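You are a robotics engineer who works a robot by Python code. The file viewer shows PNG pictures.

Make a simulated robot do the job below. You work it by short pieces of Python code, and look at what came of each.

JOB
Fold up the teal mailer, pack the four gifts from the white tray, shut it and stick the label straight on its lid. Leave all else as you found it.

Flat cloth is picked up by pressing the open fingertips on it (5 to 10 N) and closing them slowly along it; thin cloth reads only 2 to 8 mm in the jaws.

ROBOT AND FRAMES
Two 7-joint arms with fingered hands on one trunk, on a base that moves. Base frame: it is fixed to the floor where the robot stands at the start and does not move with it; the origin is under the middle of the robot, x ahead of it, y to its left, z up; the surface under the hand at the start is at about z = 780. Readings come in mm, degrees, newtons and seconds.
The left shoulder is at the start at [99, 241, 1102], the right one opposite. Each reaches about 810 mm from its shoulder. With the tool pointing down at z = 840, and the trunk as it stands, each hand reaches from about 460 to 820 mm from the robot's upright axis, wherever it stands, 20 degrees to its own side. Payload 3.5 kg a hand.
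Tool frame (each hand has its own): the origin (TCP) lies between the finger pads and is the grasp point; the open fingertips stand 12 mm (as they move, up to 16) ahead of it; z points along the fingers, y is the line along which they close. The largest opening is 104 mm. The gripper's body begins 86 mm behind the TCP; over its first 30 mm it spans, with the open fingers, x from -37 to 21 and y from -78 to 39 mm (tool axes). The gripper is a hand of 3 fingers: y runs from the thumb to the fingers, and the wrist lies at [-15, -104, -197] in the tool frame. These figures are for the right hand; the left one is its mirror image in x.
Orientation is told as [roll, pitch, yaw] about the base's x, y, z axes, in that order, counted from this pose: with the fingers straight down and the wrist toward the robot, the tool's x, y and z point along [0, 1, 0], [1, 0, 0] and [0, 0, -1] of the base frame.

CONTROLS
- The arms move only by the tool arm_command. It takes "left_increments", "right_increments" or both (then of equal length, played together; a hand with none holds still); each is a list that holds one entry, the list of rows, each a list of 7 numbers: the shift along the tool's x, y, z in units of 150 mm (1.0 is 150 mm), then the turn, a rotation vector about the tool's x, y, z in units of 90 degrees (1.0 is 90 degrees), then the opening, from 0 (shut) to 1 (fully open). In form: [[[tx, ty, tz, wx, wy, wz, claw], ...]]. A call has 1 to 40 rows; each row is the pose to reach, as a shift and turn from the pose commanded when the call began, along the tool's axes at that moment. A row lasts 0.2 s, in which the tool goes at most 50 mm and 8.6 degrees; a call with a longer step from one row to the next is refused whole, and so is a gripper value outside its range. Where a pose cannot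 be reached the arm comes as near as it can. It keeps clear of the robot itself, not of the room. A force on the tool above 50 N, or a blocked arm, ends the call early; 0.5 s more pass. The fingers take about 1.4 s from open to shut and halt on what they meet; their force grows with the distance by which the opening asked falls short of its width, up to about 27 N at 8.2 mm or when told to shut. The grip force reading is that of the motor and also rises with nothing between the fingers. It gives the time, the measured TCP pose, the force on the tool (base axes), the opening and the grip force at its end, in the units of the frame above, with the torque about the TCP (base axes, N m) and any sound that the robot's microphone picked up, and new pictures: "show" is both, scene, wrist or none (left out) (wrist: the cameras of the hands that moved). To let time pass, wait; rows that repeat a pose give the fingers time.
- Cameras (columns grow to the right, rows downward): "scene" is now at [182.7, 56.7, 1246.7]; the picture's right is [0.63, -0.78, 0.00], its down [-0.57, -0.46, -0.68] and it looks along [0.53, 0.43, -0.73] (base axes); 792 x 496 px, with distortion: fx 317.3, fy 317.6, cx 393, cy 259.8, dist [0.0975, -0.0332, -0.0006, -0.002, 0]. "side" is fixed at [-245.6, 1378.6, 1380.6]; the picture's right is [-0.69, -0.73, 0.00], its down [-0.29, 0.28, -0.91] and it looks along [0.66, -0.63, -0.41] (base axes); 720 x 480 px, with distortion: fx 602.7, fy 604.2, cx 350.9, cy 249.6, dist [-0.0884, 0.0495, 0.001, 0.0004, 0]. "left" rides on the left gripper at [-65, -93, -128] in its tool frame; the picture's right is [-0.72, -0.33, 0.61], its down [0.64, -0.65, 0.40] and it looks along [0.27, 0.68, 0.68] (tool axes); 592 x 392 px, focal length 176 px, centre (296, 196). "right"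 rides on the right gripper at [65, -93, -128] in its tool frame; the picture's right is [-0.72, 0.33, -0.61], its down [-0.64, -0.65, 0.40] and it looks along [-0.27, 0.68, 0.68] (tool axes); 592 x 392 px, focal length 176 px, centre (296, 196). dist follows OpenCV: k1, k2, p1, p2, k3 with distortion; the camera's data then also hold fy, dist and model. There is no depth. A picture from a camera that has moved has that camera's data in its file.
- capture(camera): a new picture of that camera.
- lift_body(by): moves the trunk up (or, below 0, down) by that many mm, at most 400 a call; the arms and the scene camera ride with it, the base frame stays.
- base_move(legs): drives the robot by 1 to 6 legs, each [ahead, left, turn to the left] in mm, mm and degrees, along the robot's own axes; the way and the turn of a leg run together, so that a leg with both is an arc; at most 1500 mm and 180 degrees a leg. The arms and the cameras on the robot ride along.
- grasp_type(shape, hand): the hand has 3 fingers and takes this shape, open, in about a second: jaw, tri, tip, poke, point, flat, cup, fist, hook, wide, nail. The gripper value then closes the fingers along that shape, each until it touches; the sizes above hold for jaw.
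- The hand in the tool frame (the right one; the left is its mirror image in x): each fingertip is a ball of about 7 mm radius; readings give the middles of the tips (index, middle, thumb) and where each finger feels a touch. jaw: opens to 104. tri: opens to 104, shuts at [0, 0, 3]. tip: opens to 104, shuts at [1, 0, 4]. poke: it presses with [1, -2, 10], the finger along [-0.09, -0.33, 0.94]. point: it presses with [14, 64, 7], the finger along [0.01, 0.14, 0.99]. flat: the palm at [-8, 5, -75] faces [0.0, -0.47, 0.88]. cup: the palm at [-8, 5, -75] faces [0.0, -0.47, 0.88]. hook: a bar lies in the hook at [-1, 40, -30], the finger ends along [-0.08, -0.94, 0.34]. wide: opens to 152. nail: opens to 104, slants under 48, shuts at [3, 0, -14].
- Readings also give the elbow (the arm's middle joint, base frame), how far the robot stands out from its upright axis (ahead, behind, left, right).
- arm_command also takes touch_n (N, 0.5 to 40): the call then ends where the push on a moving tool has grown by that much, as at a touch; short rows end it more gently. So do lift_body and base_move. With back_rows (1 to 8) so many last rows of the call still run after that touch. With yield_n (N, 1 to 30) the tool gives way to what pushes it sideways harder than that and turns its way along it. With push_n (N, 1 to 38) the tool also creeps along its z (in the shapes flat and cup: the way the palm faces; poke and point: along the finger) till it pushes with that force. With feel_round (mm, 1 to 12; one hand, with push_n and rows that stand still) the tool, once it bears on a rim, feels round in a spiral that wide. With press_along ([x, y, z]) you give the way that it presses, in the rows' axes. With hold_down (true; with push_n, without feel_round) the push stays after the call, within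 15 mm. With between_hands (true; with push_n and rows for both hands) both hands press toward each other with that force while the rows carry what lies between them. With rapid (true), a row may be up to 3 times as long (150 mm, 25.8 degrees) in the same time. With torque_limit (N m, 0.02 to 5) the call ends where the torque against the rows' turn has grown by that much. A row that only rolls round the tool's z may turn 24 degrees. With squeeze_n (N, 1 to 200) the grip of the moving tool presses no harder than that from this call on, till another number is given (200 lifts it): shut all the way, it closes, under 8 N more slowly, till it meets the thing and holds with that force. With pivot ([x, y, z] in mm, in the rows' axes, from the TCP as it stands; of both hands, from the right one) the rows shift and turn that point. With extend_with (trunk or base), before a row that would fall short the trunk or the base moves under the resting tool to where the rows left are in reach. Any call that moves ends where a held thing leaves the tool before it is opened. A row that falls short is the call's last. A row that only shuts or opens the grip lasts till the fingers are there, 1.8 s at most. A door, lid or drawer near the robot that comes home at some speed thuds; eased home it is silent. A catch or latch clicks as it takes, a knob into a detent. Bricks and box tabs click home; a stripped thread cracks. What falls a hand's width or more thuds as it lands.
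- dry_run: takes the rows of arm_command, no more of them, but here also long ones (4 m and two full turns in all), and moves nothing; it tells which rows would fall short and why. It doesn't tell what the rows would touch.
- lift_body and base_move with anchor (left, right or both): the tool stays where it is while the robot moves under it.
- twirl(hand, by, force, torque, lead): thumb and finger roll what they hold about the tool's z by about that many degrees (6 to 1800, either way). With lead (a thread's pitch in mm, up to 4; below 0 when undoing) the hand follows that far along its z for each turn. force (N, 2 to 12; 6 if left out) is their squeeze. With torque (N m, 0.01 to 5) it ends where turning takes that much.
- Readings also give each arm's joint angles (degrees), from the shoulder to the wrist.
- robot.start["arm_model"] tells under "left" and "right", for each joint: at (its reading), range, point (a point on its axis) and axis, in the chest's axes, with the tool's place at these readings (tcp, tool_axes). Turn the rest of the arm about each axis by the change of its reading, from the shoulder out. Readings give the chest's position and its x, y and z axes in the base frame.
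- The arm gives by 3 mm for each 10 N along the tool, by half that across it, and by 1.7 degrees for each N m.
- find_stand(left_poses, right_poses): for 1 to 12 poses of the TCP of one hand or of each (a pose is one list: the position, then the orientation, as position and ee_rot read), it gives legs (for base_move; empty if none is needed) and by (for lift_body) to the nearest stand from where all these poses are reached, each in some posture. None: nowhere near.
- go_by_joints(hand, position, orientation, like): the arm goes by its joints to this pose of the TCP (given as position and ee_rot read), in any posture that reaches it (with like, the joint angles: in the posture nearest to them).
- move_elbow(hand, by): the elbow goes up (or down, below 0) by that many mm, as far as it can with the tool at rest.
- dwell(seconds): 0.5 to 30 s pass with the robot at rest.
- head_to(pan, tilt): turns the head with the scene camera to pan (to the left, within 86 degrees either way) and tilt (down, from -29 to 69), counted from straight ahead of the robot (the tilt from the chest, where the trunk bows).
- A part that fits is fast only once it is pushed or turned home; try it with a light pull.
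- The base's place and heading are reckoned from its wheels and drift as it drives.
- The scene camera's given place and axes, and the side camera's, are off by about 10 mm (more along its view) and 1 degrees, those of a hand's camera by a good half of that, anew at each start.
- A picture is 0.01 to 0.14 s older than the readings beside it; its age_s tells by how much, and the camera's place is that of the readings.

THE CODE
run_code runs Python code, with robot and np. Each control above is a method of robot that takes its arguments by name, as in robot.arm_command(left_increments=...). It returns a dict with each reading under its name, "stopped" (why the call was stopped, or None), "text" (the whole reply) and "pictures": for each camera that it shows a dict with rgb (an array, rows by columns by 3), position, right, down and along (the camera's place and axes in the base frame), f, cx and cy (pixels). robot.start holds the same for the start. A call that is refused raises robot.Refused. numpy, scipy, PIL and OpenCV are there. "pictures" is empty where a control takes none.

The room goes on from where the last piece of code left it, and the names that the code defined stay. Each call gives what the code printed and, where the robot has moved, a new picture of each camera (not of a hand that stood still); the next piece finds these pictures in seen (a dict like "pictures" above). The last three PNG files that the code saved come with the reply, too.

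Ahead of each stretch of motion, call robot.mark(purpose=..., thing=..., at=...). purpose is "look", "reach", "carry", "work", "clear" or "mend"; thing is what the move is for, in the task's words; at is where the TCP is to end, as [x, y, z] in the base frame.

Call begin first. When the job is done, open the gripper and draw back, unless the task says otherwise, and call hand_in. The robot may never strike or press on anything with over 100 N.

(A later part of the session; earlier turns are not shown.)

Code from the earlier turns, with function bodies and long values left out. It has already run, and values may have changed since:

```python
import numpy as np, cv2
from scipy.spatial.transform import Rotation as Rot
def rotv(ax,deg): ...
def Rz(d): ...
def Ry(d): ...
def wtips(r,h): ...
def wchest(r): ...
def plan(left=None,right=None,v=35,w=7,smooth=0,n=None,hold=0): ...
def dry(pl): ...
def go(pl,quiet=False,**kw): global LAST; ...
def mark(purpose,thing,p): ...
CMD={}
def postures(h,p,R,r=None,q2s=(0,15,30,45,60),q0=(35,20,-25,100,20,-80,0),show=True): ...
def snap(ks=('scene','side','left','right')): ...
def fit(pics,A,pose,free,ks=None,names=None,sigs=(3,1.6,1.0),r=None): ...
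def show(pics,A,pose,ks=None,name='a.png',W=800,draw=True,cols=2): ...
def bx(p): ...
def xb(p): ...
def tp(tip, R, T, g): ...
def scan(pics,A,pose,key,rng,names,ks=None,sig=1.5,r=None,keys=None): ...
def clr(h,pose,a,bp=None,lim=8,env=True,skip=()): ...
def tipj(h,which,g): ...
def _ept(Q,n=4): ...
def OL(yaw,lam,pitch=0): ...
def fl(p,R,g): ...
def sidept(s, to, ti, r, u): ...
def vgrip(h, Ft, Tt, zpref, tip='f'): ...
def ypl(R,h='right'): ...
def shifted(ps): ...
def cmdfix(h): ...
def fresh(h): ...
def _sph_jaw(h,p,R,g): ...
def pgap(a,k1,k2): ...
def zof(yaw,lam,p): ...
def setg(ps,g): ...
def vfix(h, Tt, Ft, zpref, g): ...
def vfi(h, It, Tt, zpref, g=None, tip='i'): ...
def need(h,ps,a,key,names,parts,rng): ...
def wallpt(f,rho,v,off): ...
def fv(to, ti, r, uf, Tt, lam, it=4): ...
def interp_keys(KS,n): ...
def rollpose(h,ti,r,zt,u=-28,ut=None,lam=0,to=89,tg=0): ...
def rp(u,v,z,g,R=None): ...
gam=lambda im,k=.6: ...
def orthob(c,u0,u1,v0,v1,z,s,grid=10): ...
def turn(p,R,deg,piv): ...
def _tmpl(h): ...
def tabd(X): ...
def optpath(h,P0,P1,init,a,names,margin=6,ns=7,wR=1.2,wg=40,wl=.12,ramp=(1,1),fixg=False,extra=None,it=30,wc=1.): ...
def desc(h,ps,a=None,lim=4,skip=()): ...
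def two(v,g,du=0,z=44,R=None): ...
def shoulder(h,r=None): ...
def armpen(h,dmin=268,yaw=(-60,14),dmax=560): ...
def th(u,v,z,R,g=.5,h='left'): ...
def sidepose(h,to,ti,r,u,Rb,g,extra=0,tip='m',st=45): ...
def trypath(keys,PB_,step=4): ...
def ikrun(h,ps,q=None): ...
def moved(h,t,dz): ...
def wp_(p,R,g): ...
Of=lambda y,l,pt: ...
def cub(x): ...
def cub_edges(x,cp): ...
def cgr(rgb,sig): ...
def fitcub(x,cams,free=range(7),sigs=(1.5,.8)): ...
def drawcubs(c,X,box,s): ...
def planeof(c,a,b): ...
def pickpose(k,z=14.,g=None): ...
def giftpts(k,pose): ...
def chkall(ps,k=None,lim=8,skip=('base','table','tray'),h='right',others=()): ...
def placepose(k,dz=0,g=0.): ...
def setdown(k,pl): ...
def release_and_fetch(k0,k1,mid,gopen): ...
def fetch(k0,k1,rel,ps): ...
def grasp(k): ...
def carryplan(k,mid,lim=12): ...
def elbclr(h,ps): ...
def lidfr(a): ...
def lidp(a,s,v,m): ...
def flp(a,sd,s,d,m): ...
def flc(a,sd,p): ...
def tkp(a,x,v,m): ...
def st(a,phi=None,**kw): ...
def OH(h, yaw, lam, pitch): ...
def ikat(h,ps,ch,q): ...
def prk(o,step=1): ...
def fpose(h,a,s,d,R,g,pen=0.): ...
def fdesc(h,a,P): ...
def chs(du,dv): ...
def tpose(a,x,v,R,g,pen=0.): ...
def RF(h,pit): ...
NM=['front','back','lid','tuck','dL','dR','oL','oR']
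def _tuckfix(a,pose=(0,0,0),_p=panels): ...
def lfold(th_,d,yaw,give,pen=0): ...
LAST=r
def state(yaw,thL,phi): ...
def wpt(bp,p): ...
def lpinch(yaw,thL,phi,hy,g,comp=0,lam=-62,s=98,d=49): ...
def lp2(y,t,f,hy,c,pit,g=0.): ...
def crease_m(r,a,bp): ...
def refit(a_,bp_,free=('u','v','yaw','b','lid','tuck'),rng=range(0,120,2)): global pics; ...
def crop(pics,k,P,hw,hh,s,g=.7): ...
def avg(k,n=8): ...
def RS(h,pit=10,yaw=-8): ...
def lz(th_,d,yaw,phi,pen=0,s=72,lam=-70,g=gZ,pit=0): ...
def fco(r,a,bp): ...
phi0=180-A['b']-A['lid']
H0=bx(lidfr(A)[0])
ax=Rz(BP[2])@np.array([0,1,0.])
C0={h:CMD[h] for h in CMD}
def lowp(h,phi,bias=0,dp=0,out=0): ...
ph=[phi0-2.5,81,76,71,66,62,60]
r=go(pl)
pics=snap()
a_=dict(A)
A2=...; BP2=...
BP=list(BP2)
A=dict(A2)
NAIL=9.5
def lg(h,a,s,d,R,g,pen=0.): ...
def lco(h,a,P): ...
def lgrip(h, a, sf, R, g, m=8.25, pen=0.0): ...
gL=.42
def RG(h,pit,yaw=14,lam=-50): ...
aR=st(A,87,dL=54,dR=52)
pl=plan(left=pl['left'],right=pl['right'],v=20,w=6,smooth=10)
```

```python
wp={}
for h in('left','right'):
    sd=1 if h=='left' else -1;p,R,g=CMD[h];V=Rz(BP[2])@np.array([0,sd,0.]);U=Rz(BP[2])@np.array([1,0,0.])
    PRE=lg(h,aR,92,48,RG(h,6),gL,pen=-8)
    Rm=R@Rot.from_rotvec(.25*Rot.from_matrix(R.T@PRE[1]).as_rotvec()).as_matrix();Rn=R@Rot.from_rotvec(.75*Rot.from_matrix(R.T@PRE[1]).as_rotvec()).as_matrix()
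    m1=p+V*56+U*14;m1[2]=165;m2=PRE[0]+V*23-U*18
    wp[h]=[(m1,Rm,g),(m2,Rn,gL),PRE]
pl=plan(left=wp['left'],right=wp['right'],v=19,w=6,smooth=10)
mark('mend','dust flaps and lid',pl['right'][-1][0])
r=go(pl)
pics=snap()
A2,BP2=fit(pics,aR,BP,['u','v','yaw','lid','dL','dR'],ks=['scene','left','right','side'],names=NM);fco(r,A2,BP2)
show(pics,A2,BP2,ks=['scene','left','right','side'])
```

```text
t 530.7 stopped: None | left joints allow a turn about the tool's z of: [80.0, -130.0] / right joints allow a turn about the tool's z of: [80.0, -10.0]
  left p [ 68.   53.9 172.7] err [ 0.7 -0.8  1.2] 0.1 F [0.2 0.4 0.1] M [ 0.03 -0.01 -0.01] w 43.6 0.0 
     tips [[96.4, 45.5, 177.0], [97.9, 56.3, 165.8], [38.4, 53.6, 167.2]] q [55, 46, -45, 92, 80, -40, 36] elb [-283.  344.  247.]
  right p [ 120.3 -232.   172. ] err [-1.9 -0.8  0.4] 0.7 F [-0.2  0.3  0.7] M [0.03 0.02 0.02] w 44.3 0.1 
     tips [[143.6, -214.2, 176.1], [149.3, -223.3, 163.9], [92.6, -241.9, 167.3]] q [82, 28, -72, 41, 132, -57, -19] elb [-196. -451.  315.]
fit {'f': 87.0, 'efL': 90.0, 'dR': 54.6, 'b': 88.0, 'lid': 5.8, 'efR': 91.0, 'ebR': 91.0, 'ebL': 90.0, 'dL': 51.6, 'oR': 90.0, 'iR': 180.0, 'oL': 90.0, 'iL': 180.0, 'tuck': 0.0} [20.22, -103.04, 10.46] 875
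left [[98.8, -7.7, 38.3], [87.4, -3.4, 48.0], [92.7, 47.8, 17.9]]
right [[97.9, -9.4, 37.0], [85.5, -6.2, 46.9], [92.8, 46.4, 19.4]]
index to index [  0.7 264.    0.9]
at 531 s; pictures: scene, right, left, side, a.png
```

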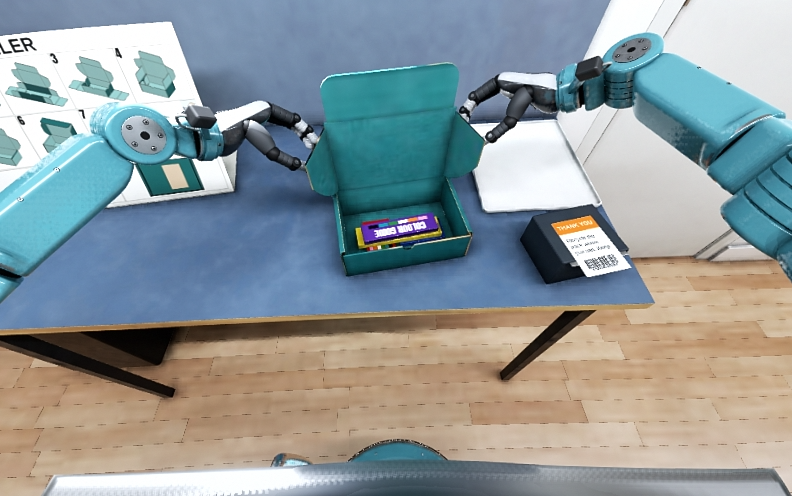

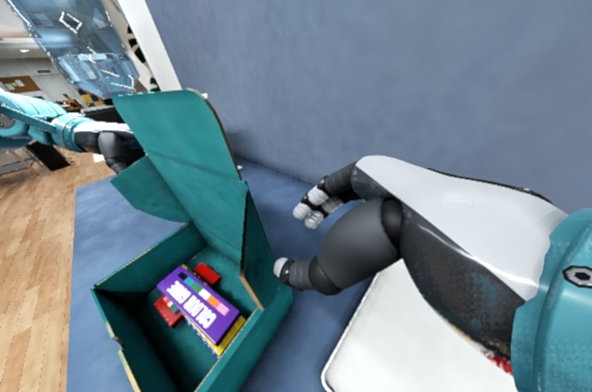

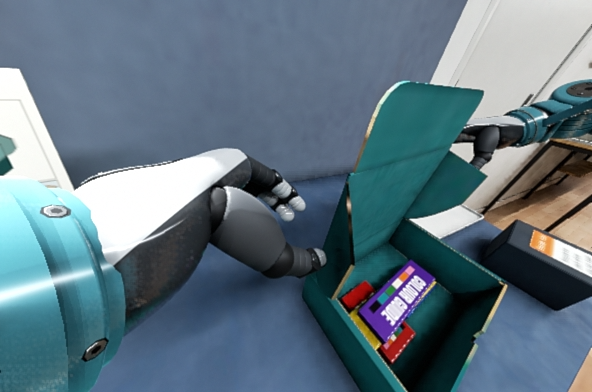

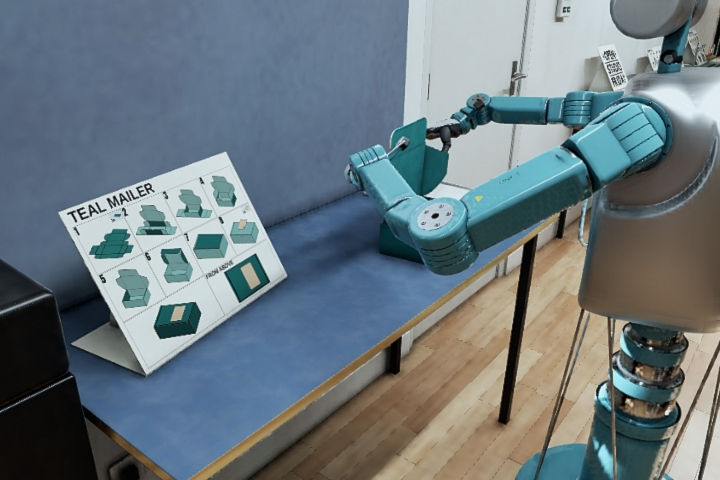

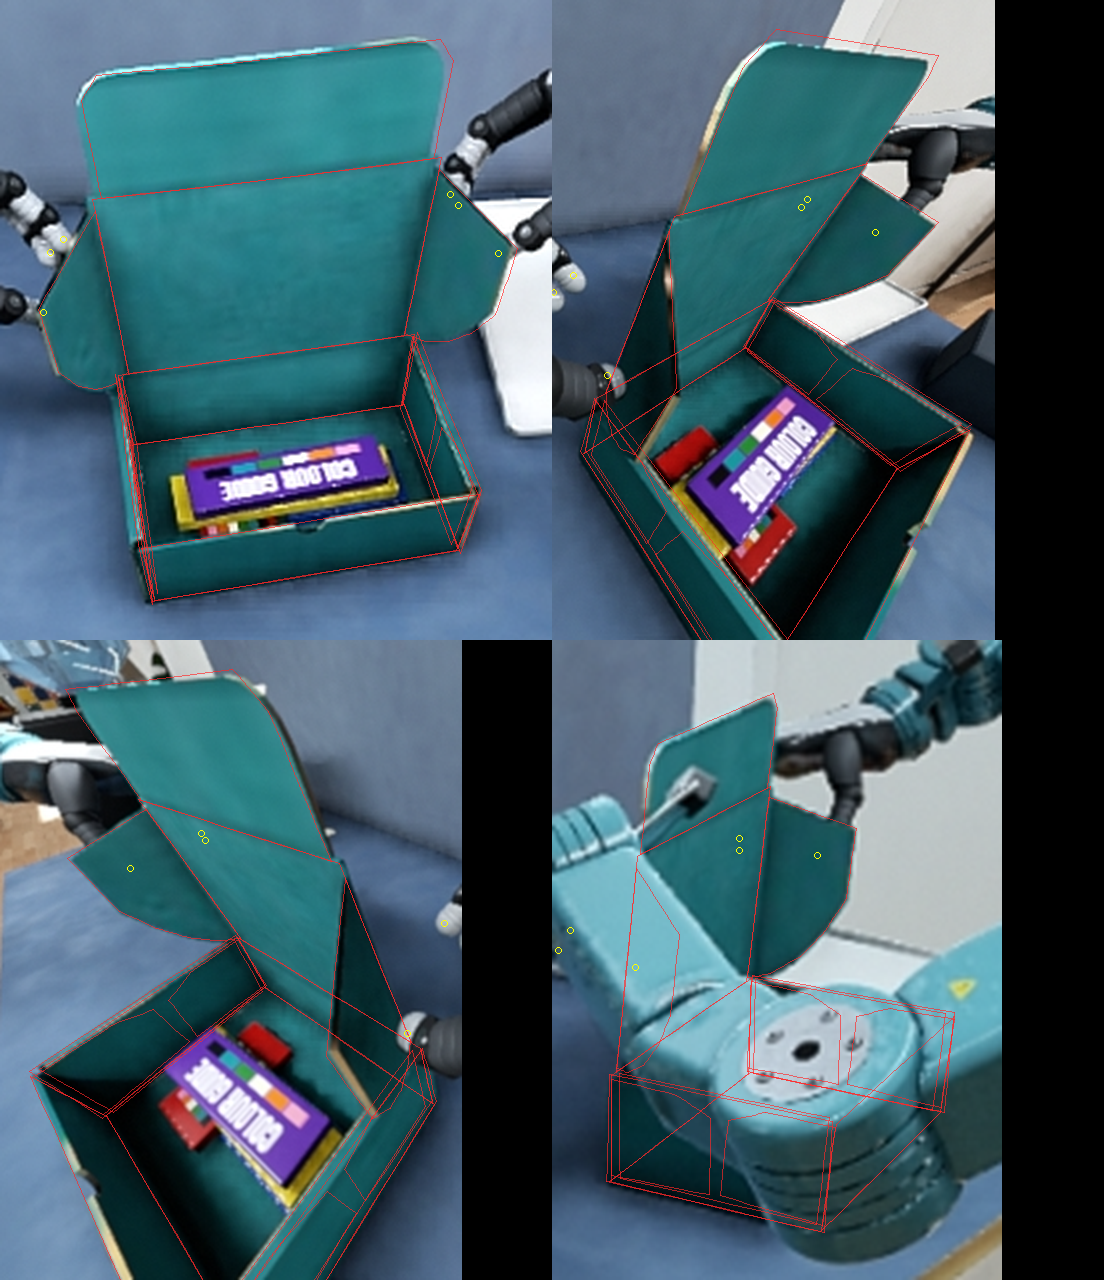

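```python
BP=[20.3,-102.5,10.5];A=dict(A2)
SQ=[(55,46,0),(64,45,.5),(74,44,1),(84,43,1.3),(91,42.5,1.5),(94,42.5,1.5)]
pl={h:[lg(h,st(A,86.5,dL=t,dR=t),92,d,RG(h,6),gL,pen) for t,d,pen in SQ] for h in('left','right')}
for h in pl:
    print(h,[clr(h,P,st(A,86.5,dL=k[0],dR=k[0]),lim=6) for P,k in zip(pl[h],SQ)][-2:],lco(h,st(A,86.5,dL=94,dR=94),pl[h][-1]))
    ps=[lgrip(h,st(A,phi,dL=94,dR=94),96,RG(h,pit),gL) for phi,pit in((78,9),(70,13),(61,17),(52,21),(43,24),(35,27))]
    prk(ikat(h,pl[h][::2]+ps,wchest(LAST),np.array(LAST[h+'_joint angles'])),2);pl[h]+=[pl[h][-1]]
mark('work','dust flaps of the lid',pl['right'][-1][0])
r=go(pl)
pics=snap()
A2,BP2=fit(pics,st(A,85,dL=93,dR=93),BP,['u','v','yaw','lid','dL','dR'],ks=['scene','left','right','side'],names=NM);fco(r,A2,BP2)
def lcor(r,a,bp):
    H,S_,N=lidfr(a)
    for h in('left','right'):
        X=[Rz(-bp[2])@(t-np.r_[bp[:2],0]) for t in wtips(r,h)];print(h,'on lid',[np.round([(x-H)@S_,x[1],-(x-H)@N],1).tolist() for x in X])
lcor(r,A2,BP2)
show(pics,A2,BP2,ks=['scene','left','right','side'])
```

```text
left [{'finger/lid': 4.8, 'thumb/dL': 0.6}, {'finger/lid': 4.4, 'thumb/dL': 0.5}] {'i': [98.4, 94.6, 12.6], 'm': [85.2, 104.8, 15.8], 't': [92.0, 42.5, 9.3]}
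0 [55, 45, -46, 94, 77, -39, 39] 0.0 elb [-284, 345, 246] wr [-41, 210, 279] 212 table
2 [54, 43, -47, 96, 70, -40, 46] 0.0 elb [-279, 334, 239] wr [-47, 182, 278] 207 table
4 [46, 46, -45, 106, 57, -34, 52] 0.0 elb [-307, 346, 223] wr [-90, 172, 259] 196 table
6 [36, 46, -41, 113, 43, -29, 54] 0.0 elb [-339, 348, 200] wr [-129, 165, 231] 176 table
8 [27, 44, -38, 115, 33, -24, 53] 0.0 elb [-369, 342, 179] wr [-157, 161, 198] 150 table
right [{'finger/lid': 4.8, 'thumb/dR': 0.6}, {'finger/lid': 4.4, 'thumb/dR': 0.6}] {'i': [98.4, 94.6, 12.6], 'm': [85.2, 104.8, 15.8], 't': [92.0, 42.5, 9.3]}
0 [80, 29, -72, 47, 131, -54, -18] 0.0 elb [-200, -461, 311] wr [75, -416, 279] 160 disp
2 [80, 32, -74, 57, 129, -48, -12] 0.0 elb [-207, -474, 308] wr [59, -392, 278] 158 disp
4 [73, 41, -72, 73, 128, -38, -15] 0.0 elb [-238, -512, 292] wr [15, -399, 259] 135 disp
6 [64, 46, -67, 83, 130, -31, -24] 0.0 elb [-269, -534, 269] wr [-23, -406, 231] 107 disp
8 [55, 47, -60, 87, 132, -28, -36] 0.0 elb [-295, -540, 244] wr [-51, -411, 198] 74 disp
t 532.4 stopped: None | left joints allow a turn about the tool's z of: [10.0, -140.0] / right joints allow a turn about the tool's z of: [100.0, -30.0]
  left p [ 60.9  15.5 170.3] err [ 2.3  1.1 -0. ] 0.3 F [ 0.4  2.2 -0.2] M [-0.02  0.02 -0.06] w 43.2 0.1 {'left_touch': [None, None, [-3.2, -31.5, 10.5]]}
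     tips [[89.2, 7.0, 174.6], [90.7, 17.7, 163.3], [31.0, 16.1, 164.8]] q [55, 42, -47, 96, 70, -40, 46] elb [-279.  331.  238.]
  right p [  97.7 -198.   170.1] err [-0.3 -0.1 -0.2] 0.7 F [ 0.4 -1.2 -1.1] M [-0.02  0.    0.05] w 43.0 0.2 {'right_touch': [None, None, [3.0, -32.6, 11.8]]}
     tips [[121.0, -180.3, 174.2], [126.6, -189.3, 162.0], [69.7, -209.1, 164.5]] q [81, 33, -76, 58, 130, -47, -11] elb [-206. -476.  308.]
fit {'f': 87.0, 'efL': 90.0, 'dR': 90.7, 'b': 88.0, 'lid': 6.6, 'efR': 91.0, 'ebR': 91.0, 'ebL': 90.0, 'dL': 95.5, 'oR': 90.0, 'iR': 180.0, 'oL': 90.0, 'iL': 180.0, 'tuck': 0.0} [19.56, -101.55, 10.4] 886
left [[97.0, -16.0, -14.4], [85.6, -19.5, -4.4], [91.8, 38.1, 10.4]]
right [[96.9, -14.6, -11.4], [84.4, -17.6, -1.6], [91.6, 41.4, 8.3]]
index to index [  2.6 189.9   0.3]
left on lid [[97.0, 94.2, 17.3], [85.6, 104.5, 19.8], [91.8, 113.7, -38.9]]
right on lid [[96.9, -95.7, 14.7], [84.4, -105.6, 17.6], [91.6, -114.8, -41.5]]
at 532 s; pictures: scene, right, left, side, a.png
```

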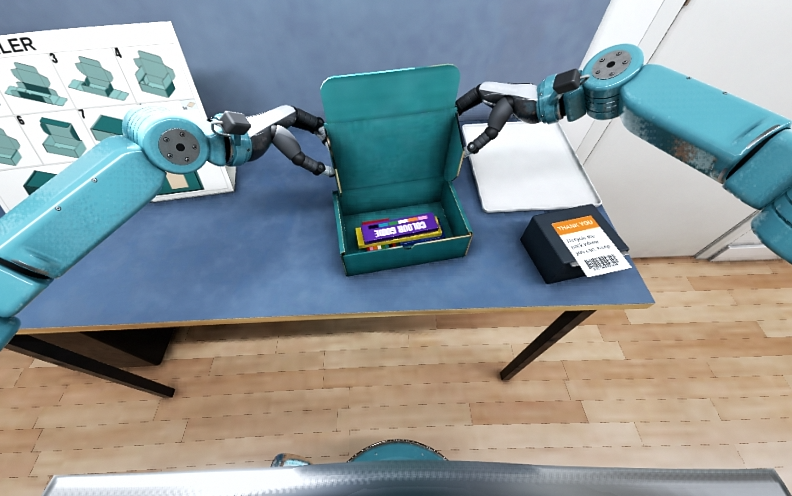

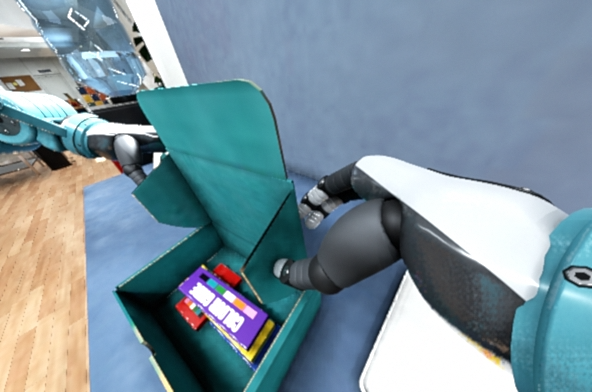

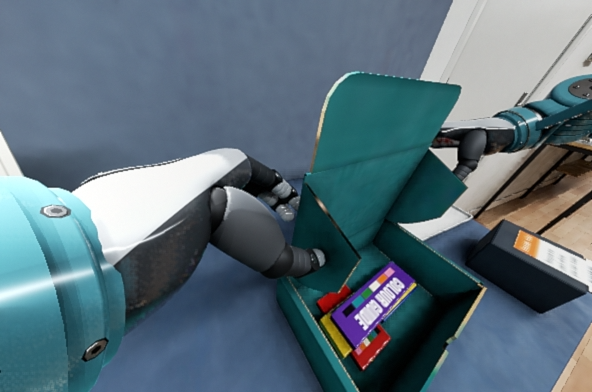

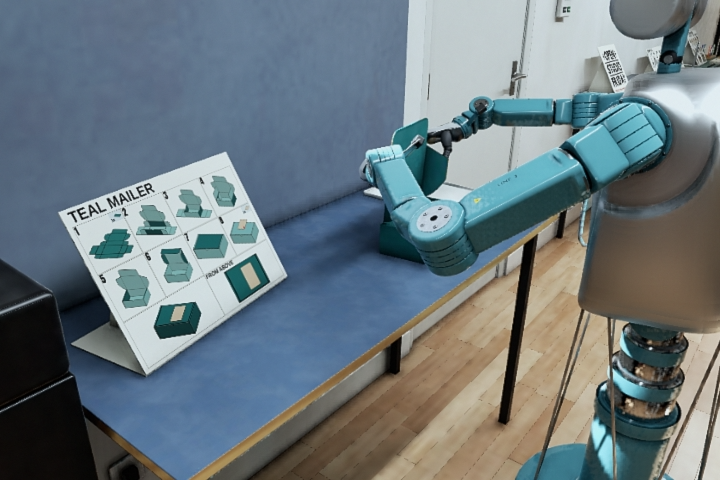

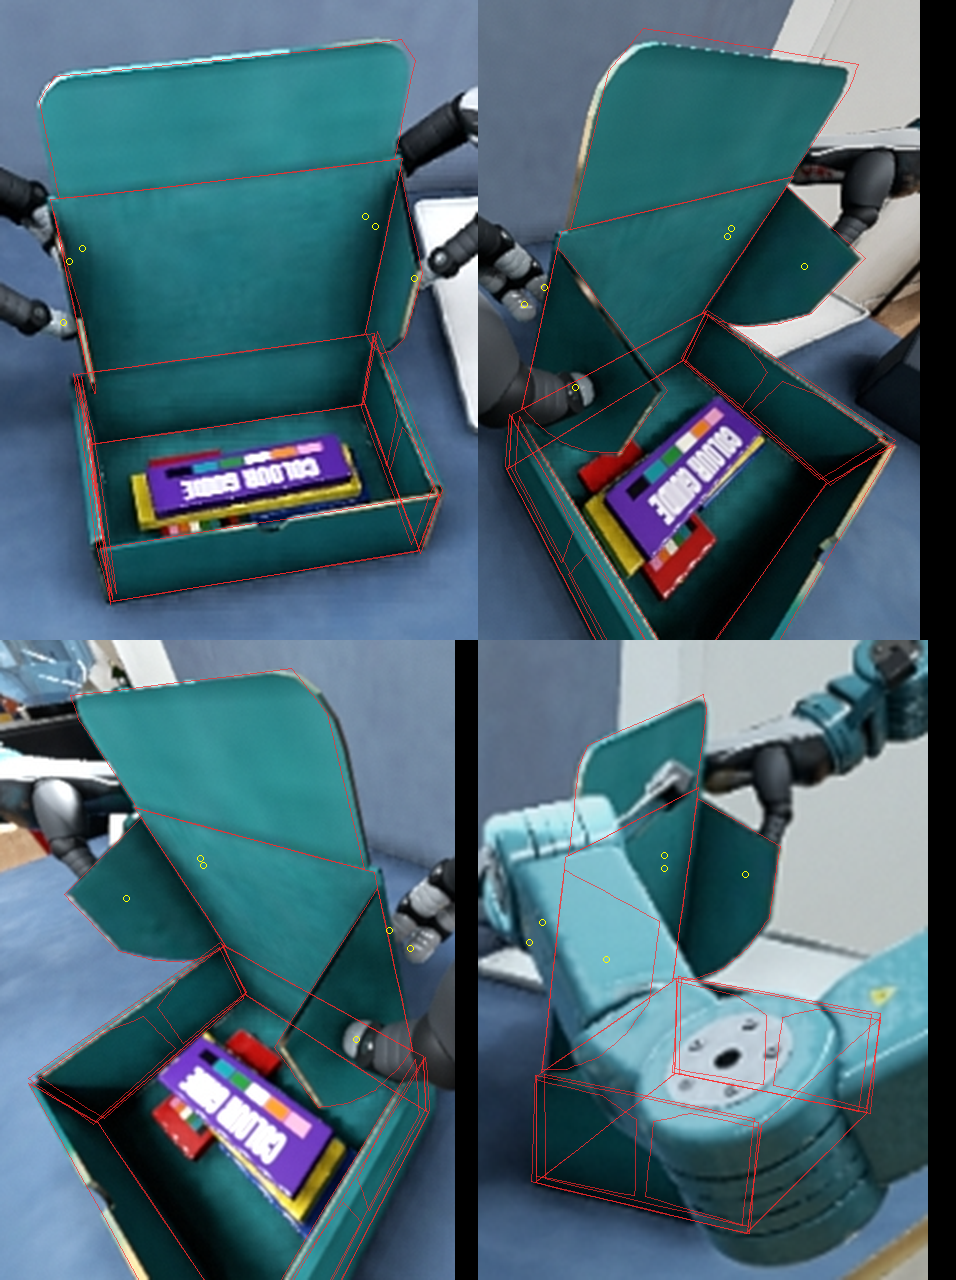

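```python
BP=[19.8,-102,10.4];A=dict(A2,b=88.5)
LW=[(84,7,97.5),(79,9,97),(73.5,11,96.3),(68,13.5,95.6),(62.5,16,95),(58,18,94.5)]
pl={h:[lgrip(h,st(A,phi,dL=94,dR=94),sf,RG(h,pit),gL,pen=2) for phi,pit,sf in LW] for h in('left','right')}
for h in pl: print(np.round(xb(CMD[h][0]),1),[np.round(xb(p[0]),1).tolist() for p in pl[h]]);pl[h]+=[pl[h][-1]]*2
mark('work','lid of the mailer',pl['right'][-1][0])
r=go(pl)
pics=snap();a_=dict(A,dL=93,dR=93);a_['lid']=scan(pics,a_,BP,'lid',range(0,50,2),['lid','tuck','dL','dR'],ks=['scene','left','right','side'])
A2,BP2=fit(pics,a_,BP,['u','v','yaw','lid','dL','dR','tuck'],ks=['scene','left','right','side'],names=NM);fco(r,A2,BP2);lcor(r,A2,BP2)
show(pics,A2,BP2,ks=['scene','left','right','side'])
```

```text
[ 59.2 107.5 170.3] [[49.8, 107.1, 168.7], [41.6, 107.1, 166.8], [32.8, 107.1, 163.8], [24.4, 107.1, 159.7], [16.4, 107.1, 154.9], [10.2, 107.2, 150.5]]
[  59.5 -108.4  170.3] [[49.8, -107.1, 168.7], [41.6, -107.1, 166.8], [32.8, -107.1, 163.8], [24.4, -107.1, 159.7], [16.4, -107.1, 154.9], [10.2, -107.2, 150.5]]
t 534.4 stopped: None | left joints allow a turn about the tool's z of: [10.0, -150.0] / right joints allow a turn about the tool's z of: [20.0, -50.0]
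  left p [ 11.5   5.5 151.5] err [1.  0.2 1. ] 0.1 F [0.9 0.8 1.8] M [-0.01  0.02 -0.03] w 38.3 2.0 {'left_mean force': [0.76, 1.15, 0.98], 'left_touch': [[-7.4, 22.2, 3.9], None, [-2.8, -26.4, 11.1]]}
     tips [[35.5, -4.3, 160.9], [38.9, 9.1, 149.6], [-11.3, 6.1, 142.6]] q [41, 46, -44, 111, 48, -30, 54] elb [-327.  349.  213.]
  right p [  51.8 -206.6  150.9] err [ 2.6 -1.   0.4] 0.9 F [ 1.6 -1.1  1.1] M [-0.02  0.    0.07] w 43.9 0.2 {'right_mean force': [1.3, -0.92, 1.2], 'right_touch': [[6.8, 24.2, 5.4], None, [4.4, -34.2, 11.8]]}
     tips [[73.7, -189.1, 160.3], [81.7, -197.6, 149.1], [24.5, -217.2, 139.8]] q [69, 44, -71, 80, 128, -33, -18] elb [-255. -529.  280.]
scan lid [(34.0, 135), (22.0, 97), (0.0, -12)]
fit {'f': 87.0, 'efL': 90.0, 'dR': 89.5, 'b': 88.5, 'lid': 37.3, 'efR': 91.0, 'ebR': 91.0, 'ebL': 90.0, 'dL': 111.5, 'oR': 90.0, 'iR': 180.0, 'oL': 90.0, 'iL': 180.0, 'tuck': 7.1} [-11.53, -105.58, 10.33] 655
left [[76.3, -30.0, -28.8], [63.9, -32.7, -16.3], [87.4, 6.6, 5.6]]
right [[73.3, -41.7, -9.2], [60.5, -40.3, 0.6], [87.9, 13.8, 9.2]]
index to index [ -4.4 188.6   0.6]
left on lid [[76.3, 91.2, 38.4], [63.9, 103.8, 36.4], [87.4, 109.8, -8.1]]
right on lid [[73.3, -97.4, 41.6], [60.5, -107.3, 40.3], [87.9, -116.3, -13.7]]
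at 534 s; pictures: scene, right, left, side, a.png
```

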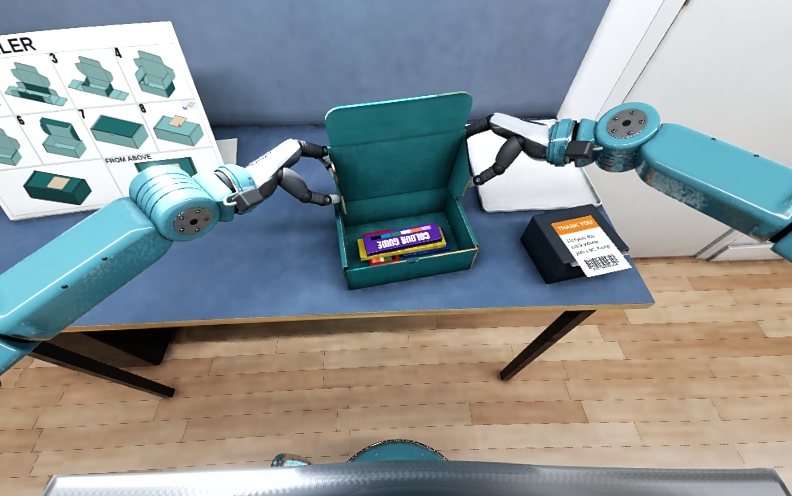

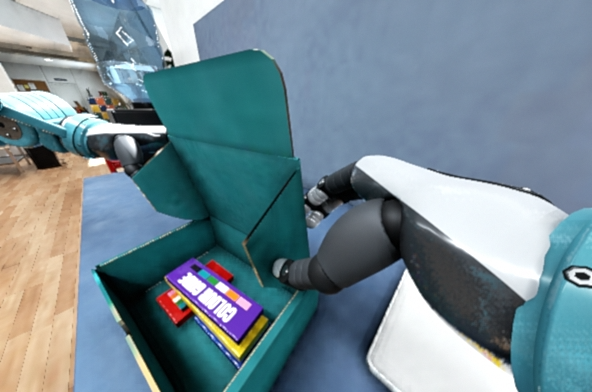

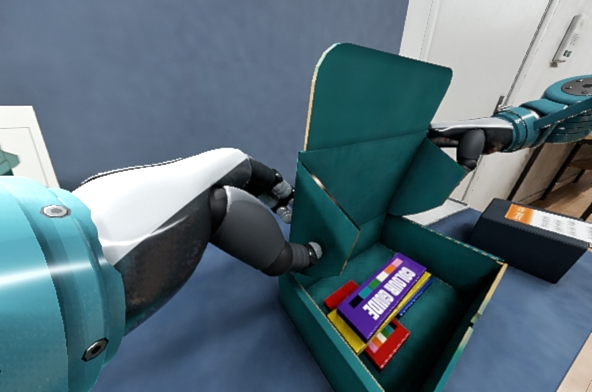

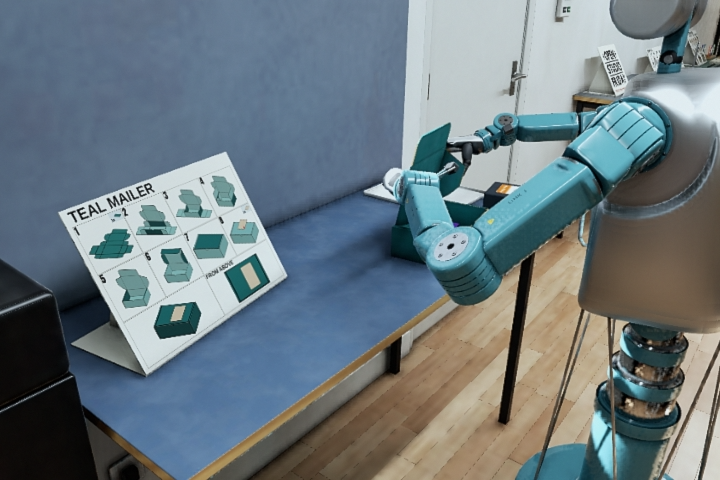

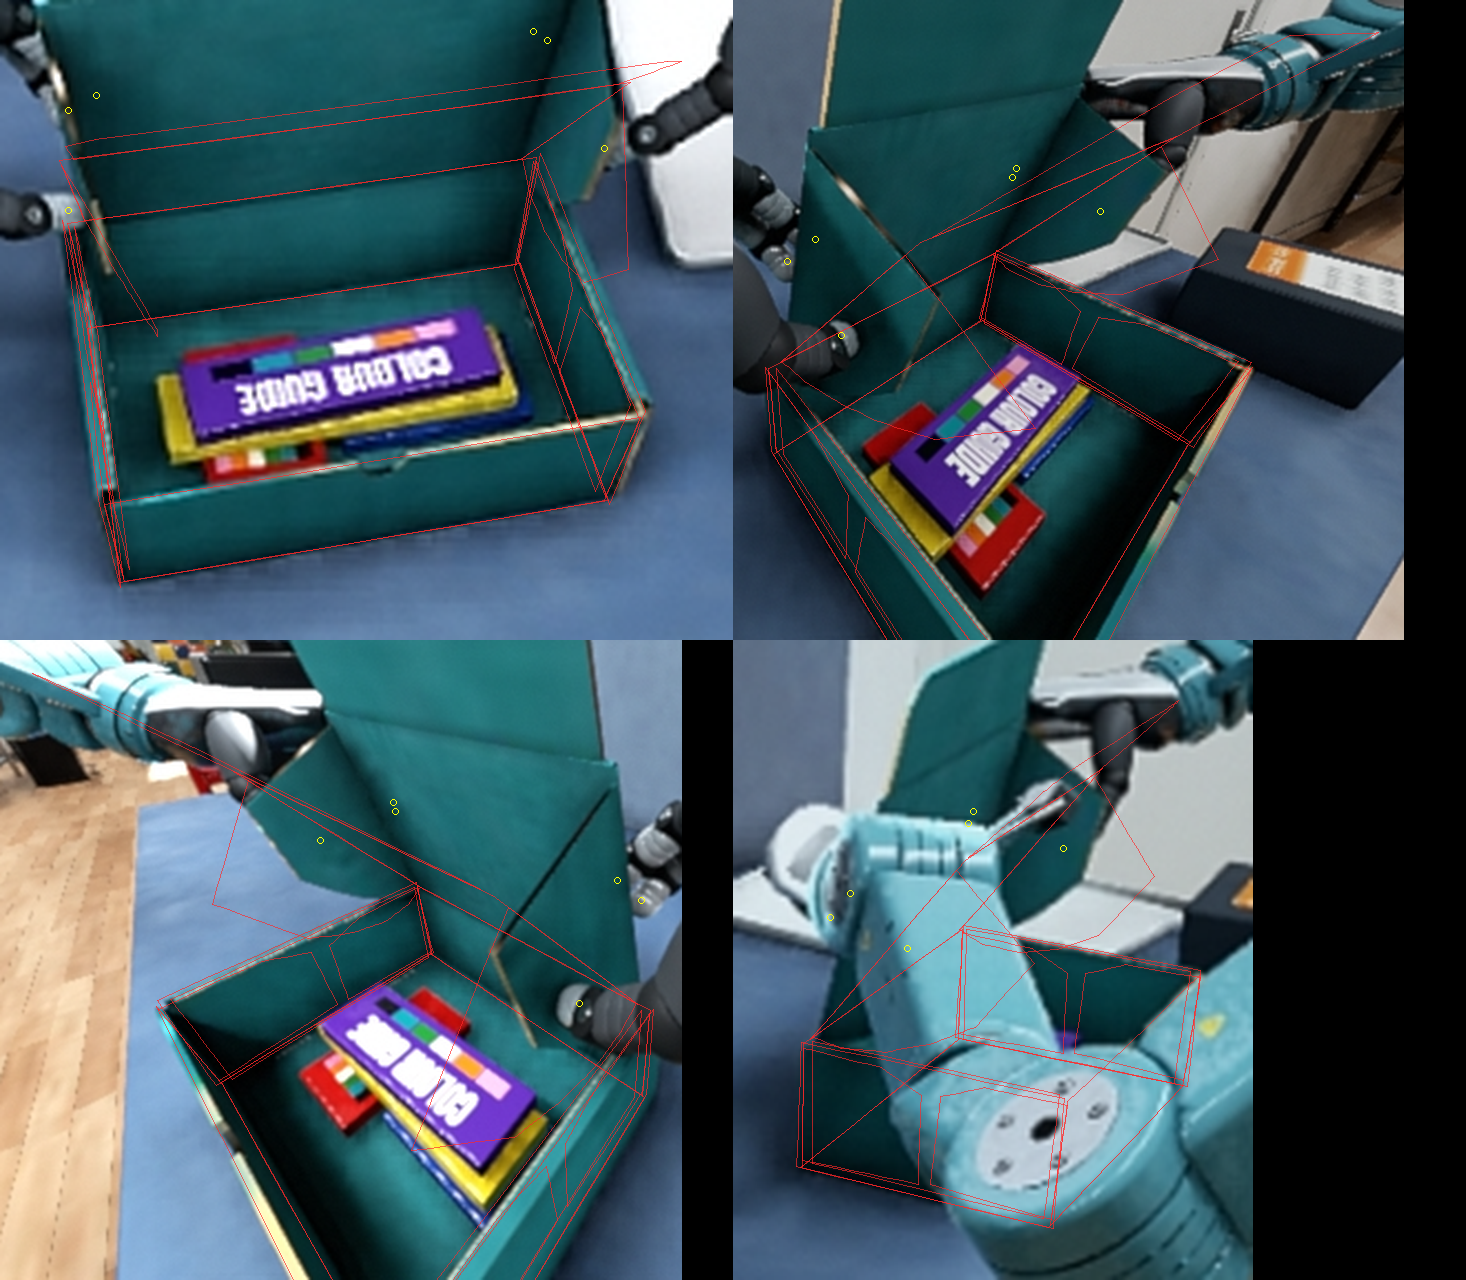

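```python
import inspect
import glob,os
fs=sorted(glob.glob('lib*.py'),key=lambda s:(len(s),s));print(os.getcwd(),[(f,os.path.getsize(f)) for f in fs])
import re
def src(name):
    for f in fs[::-1]:
        t=open(f).read()
        m=re.search(r'^def '+name+r'\(.*?(?=^\S)',t+'\nX',re.S|re.M)
        if m: return '#'+f+'\n'+m.group(0)
    return name+' ??'
for n in ['OH','st','lidfr','lidp','flp','flc','tkp','tp','tipj','plan','go','press','along','sync','rep','fit','show','snap','scan','lean']: print(src(n))
```

```text
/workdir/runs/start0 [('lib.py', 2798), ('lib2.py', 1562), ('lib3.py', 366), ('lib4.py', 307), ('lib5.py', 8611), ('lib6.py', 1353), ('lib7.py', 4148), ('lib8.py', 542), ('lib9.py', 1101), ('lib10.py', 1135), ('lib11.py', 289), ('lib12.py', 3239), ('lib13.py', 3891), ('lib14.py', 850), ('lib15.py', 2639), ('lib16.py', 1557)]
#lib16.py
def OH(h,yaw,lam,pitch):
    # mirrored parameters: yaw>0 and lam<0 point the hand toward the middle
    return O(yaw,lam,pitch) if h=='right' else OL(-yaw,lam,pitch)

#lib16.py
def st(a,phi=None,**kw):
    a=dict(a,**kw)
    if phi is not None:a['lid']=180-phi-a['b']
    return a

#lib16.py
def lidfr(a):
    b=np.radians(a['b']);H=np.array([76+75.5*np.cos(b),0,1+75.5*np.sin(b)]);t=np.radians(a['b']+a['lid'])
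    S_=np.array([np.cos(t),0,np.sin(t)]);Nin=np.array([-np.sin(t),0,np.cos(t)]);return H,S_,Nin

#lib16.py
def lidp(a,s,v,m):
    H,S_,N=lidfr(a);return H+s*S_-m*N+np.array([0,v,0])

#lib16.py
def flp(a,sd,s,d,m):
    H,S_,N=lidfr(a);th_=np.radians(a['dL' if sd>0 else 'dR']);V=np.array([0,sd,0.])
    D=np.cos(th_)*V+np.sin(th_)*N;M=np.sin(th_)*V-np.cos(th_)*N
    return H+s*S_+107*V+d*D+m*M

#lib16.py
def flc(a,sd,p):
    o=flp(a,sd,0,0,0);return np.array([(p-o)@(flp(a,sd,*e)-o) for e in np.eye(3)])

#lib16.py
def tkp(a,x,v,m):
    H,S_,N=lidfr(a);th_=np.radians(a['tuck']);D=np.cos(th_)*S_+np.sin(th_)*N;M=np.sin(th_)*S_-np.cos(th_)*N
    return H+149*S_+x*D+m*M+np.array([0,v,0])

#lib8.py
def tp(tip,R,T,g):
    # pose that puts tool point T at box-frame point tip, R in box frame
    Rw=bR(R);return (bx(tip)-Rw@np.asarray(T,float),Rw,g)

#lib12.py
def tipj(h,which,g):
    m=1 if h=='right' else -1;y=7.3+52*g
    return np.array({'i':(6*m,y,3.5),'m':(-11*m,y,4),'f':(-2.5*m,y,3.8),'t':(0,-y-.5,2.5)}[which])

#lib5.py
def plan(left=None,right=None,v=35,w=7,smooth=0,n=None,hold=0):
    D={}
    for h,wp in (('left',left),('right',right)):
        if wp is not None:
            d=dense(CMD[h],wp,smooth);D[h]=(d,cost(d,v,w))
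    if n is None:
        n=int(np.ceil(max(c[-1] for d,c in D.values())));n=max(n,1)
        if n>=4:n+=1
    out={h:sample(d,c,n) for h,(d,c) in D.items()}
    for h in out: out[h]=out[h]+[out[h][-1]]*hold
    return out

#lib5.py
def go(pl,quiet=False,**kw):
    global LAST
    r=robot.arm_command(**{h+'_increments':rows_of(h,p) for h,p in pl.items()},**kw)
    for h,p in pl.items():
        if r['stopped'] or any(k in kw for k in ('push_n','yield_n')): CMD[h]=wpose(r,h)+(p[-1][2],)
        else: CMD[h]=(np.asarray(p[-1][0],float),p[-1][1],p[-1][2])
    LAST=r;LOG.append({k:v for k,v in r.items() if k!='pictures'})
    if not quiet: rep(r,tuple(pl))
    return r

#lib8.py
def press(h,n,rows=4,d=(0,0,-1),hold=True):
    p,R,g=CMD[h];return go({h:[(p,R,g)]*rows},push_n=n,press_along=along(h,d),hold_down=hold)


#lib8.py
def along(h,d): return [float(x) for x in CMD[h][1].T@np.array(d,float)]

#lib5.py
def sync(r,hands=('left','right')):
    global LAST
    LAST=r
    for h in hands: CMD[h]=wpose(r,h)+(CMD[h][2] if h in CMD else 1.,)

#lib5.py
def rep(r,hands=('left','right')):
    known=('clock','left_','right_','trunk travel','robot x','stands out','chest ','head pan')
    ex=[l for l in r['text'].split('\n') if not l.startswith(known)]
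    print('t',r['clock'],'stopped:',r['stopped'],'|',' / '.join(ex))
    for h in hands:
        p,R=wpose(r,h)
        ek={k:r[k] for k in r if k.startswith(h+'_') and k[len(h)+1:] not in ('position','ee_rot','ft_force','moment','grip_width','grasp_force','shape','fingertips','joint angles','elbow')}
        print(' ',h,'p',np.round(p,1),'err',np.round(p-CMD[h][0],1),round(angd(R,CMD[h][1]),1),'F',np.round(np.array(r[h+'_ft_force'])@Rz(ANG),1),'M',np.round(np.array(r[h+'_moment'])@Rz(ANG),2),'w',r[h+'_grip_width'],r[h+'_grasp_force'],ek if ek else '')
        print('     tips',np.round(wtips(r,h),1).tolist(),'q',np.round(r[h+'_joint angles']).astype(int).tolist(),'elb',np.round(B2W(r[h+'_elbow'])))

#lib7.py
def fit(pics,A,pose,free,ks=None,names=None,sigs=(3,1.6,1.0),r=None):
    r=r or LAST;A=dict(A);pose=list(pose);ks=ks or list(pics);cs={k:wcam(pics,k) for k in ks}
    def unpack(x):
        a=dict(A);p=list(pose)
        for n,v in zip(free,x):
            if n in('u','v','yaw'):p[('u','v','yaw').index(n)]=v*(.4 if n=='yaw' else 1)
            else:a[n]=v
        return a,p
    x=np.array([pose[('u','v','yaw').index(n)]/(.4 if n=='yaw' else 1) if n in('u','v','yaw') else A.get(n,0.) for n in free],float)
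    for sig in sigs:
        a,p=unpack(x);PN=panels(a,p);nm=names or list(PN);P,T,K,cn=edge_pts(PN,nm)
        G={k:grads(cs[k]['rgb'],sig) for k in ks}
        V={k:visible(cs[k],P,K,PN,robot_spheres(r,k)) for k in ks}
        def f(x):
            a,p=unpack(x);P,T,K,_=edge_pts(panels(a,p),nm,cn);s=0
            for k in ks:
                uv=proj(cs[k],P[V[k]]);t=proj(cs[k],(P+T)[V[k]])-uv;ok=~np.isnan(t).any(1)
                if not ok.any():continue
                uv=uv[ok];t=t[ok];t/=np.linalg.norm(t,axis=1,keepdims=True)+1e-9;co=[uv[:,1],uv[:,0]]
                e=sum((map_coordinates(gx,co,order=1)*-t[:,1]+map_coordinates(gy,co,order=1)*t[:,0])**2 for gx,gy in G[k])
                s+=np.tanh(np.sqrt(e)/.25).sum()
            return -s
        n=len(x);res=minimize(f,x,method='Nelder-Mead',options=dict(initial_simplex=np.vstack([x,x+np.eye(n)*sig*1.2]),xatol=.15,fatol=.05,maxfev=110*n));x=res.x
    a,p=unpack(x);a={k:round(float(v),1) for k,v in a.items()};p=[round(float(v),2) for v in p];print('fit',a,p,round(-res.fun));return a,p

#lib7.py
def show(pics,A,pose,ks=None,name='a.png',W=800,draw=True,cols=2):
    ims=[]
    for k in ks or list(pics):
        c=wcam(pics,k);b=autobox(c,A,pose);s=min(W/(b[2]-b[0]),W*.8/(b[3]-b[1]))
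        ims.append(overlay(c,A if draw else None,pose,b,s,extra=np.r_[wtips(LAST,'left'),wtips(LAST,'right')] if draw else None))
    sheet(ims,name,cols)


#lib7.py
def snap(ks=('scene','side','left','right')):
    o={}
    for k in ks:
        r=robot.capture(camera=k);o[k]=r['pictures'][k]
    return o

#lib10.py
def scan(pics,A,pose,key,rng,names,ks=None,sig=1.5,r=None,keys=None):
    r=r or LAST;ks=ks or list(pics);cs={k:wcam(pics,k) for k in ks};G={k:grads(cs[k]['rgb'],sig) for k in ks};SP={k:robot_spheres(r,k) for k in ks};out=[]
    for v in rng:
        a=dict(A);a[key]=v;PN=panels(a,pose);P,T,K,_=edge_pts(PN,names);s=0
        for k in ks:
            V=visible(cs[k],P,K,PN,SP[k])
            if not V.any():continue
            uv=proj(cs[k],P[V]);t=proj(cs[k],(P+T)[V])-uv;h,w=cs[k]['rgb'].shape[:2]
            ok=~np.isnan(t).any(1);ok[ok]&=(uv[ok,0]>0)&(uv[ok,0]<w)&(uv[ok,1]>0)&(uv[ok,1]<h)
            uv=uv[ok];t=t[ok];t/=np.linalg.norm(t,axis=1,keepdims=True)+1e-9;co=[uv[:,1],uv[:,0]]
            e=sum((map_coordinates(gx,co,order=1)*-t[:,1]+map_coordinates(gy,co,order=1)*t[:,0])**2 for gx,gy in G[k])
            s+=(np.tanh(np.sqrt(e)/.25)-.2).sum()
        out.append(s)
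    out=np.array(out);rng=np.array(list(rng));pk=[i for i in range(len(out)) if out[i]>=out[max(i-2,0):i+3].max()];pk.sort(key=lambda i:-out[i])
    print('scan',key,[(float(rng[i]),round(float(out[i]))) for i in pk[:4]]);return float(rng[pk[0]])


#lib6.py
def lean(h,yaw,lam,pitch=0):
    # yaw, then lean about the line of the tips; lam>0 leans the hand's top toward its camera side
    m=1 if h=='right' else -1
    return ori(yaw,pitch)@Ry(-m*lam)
at 534 s; pictures: none, as the robot has not moved
```

```python
BP=[-11.5,-105.5,10.3]
A3=dict(A2,lid=17,dL=93,dR=93,b=88,tuck=3)
pics=avg(4) if False else snap()
NM=globals().get('NM');print(NM)
A3,BP=fit(pics,A3,BP,['u','v','yaw','b','lid','tuck'],ks=['scene','left','right','side'],names=['front','back','lid','tuck','oL','oR'],sigs=(4,2.5,1.6,1.))
A3,BP=fit(pics,A3,BP,['dL','dR'],ks=['scene','left','right','side'],names=['dL','dR'],sigs=(3,1.6,1.))
show(pics,A3,BP)
print('phi',180-A3['b']-A3['lid'])
lcor(LAST,A3,BP);fco(LAST,A3,BP)
```

```text
['front', 'back', 'lid', 'tuck', 'dL', 'dR', 'oL', 'oR']
fit {'f': 87.0, 'efL': 90.0, 'dR': 93.0, 'b': 88.9, 'lid': 14.4, 'efR': 91.0, 'ebR': 91.0, 'ebL': 90.0, 'dL': 93.0, 'oR': 90.0, 'iR': 180.0, 'oL': 90.0, 'iL': 180.0, 'tuck': -0.5} [-8.97, -108.22, 10.59] 716
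fit {'f': 87.0, 'efL': 90.0, 'dR': 95.1, 'b': 88.9, 'lid': 14.4, 'efR': 91.0, 'ebR': 91.0, 'ebL': 90.0, 'dL': 96.2, 'oR': 90.0, 'iR': 180.0, 'oL': 90.0, 'iL': 180.0, 'tuck': -0.5} [-8.97, -108.22, 10.59] 214
phi 76.69999999999999
left on lid [[85.5, 94.0, 5.2], [73.2, 106.6, 8.2], [77.9, 112.8, -42.0]]
right on lid [[84.1, -94.7, 8.5], [71.7, -104.6, 12.1], [76.4, -113.3, -48.3]]
left [[85.5, -3.8, -13.5], [73.2, -8.1, -1.3], [77.9, 41.1, 10.3]]
right [[84.1, -7.4, -13.1], [71.7, -11.8, -3.5], [76.4, 47.5, 10.6]]
index to index [ -3.6 188.6   0.6]
at 534 s; pictures: a.png
```

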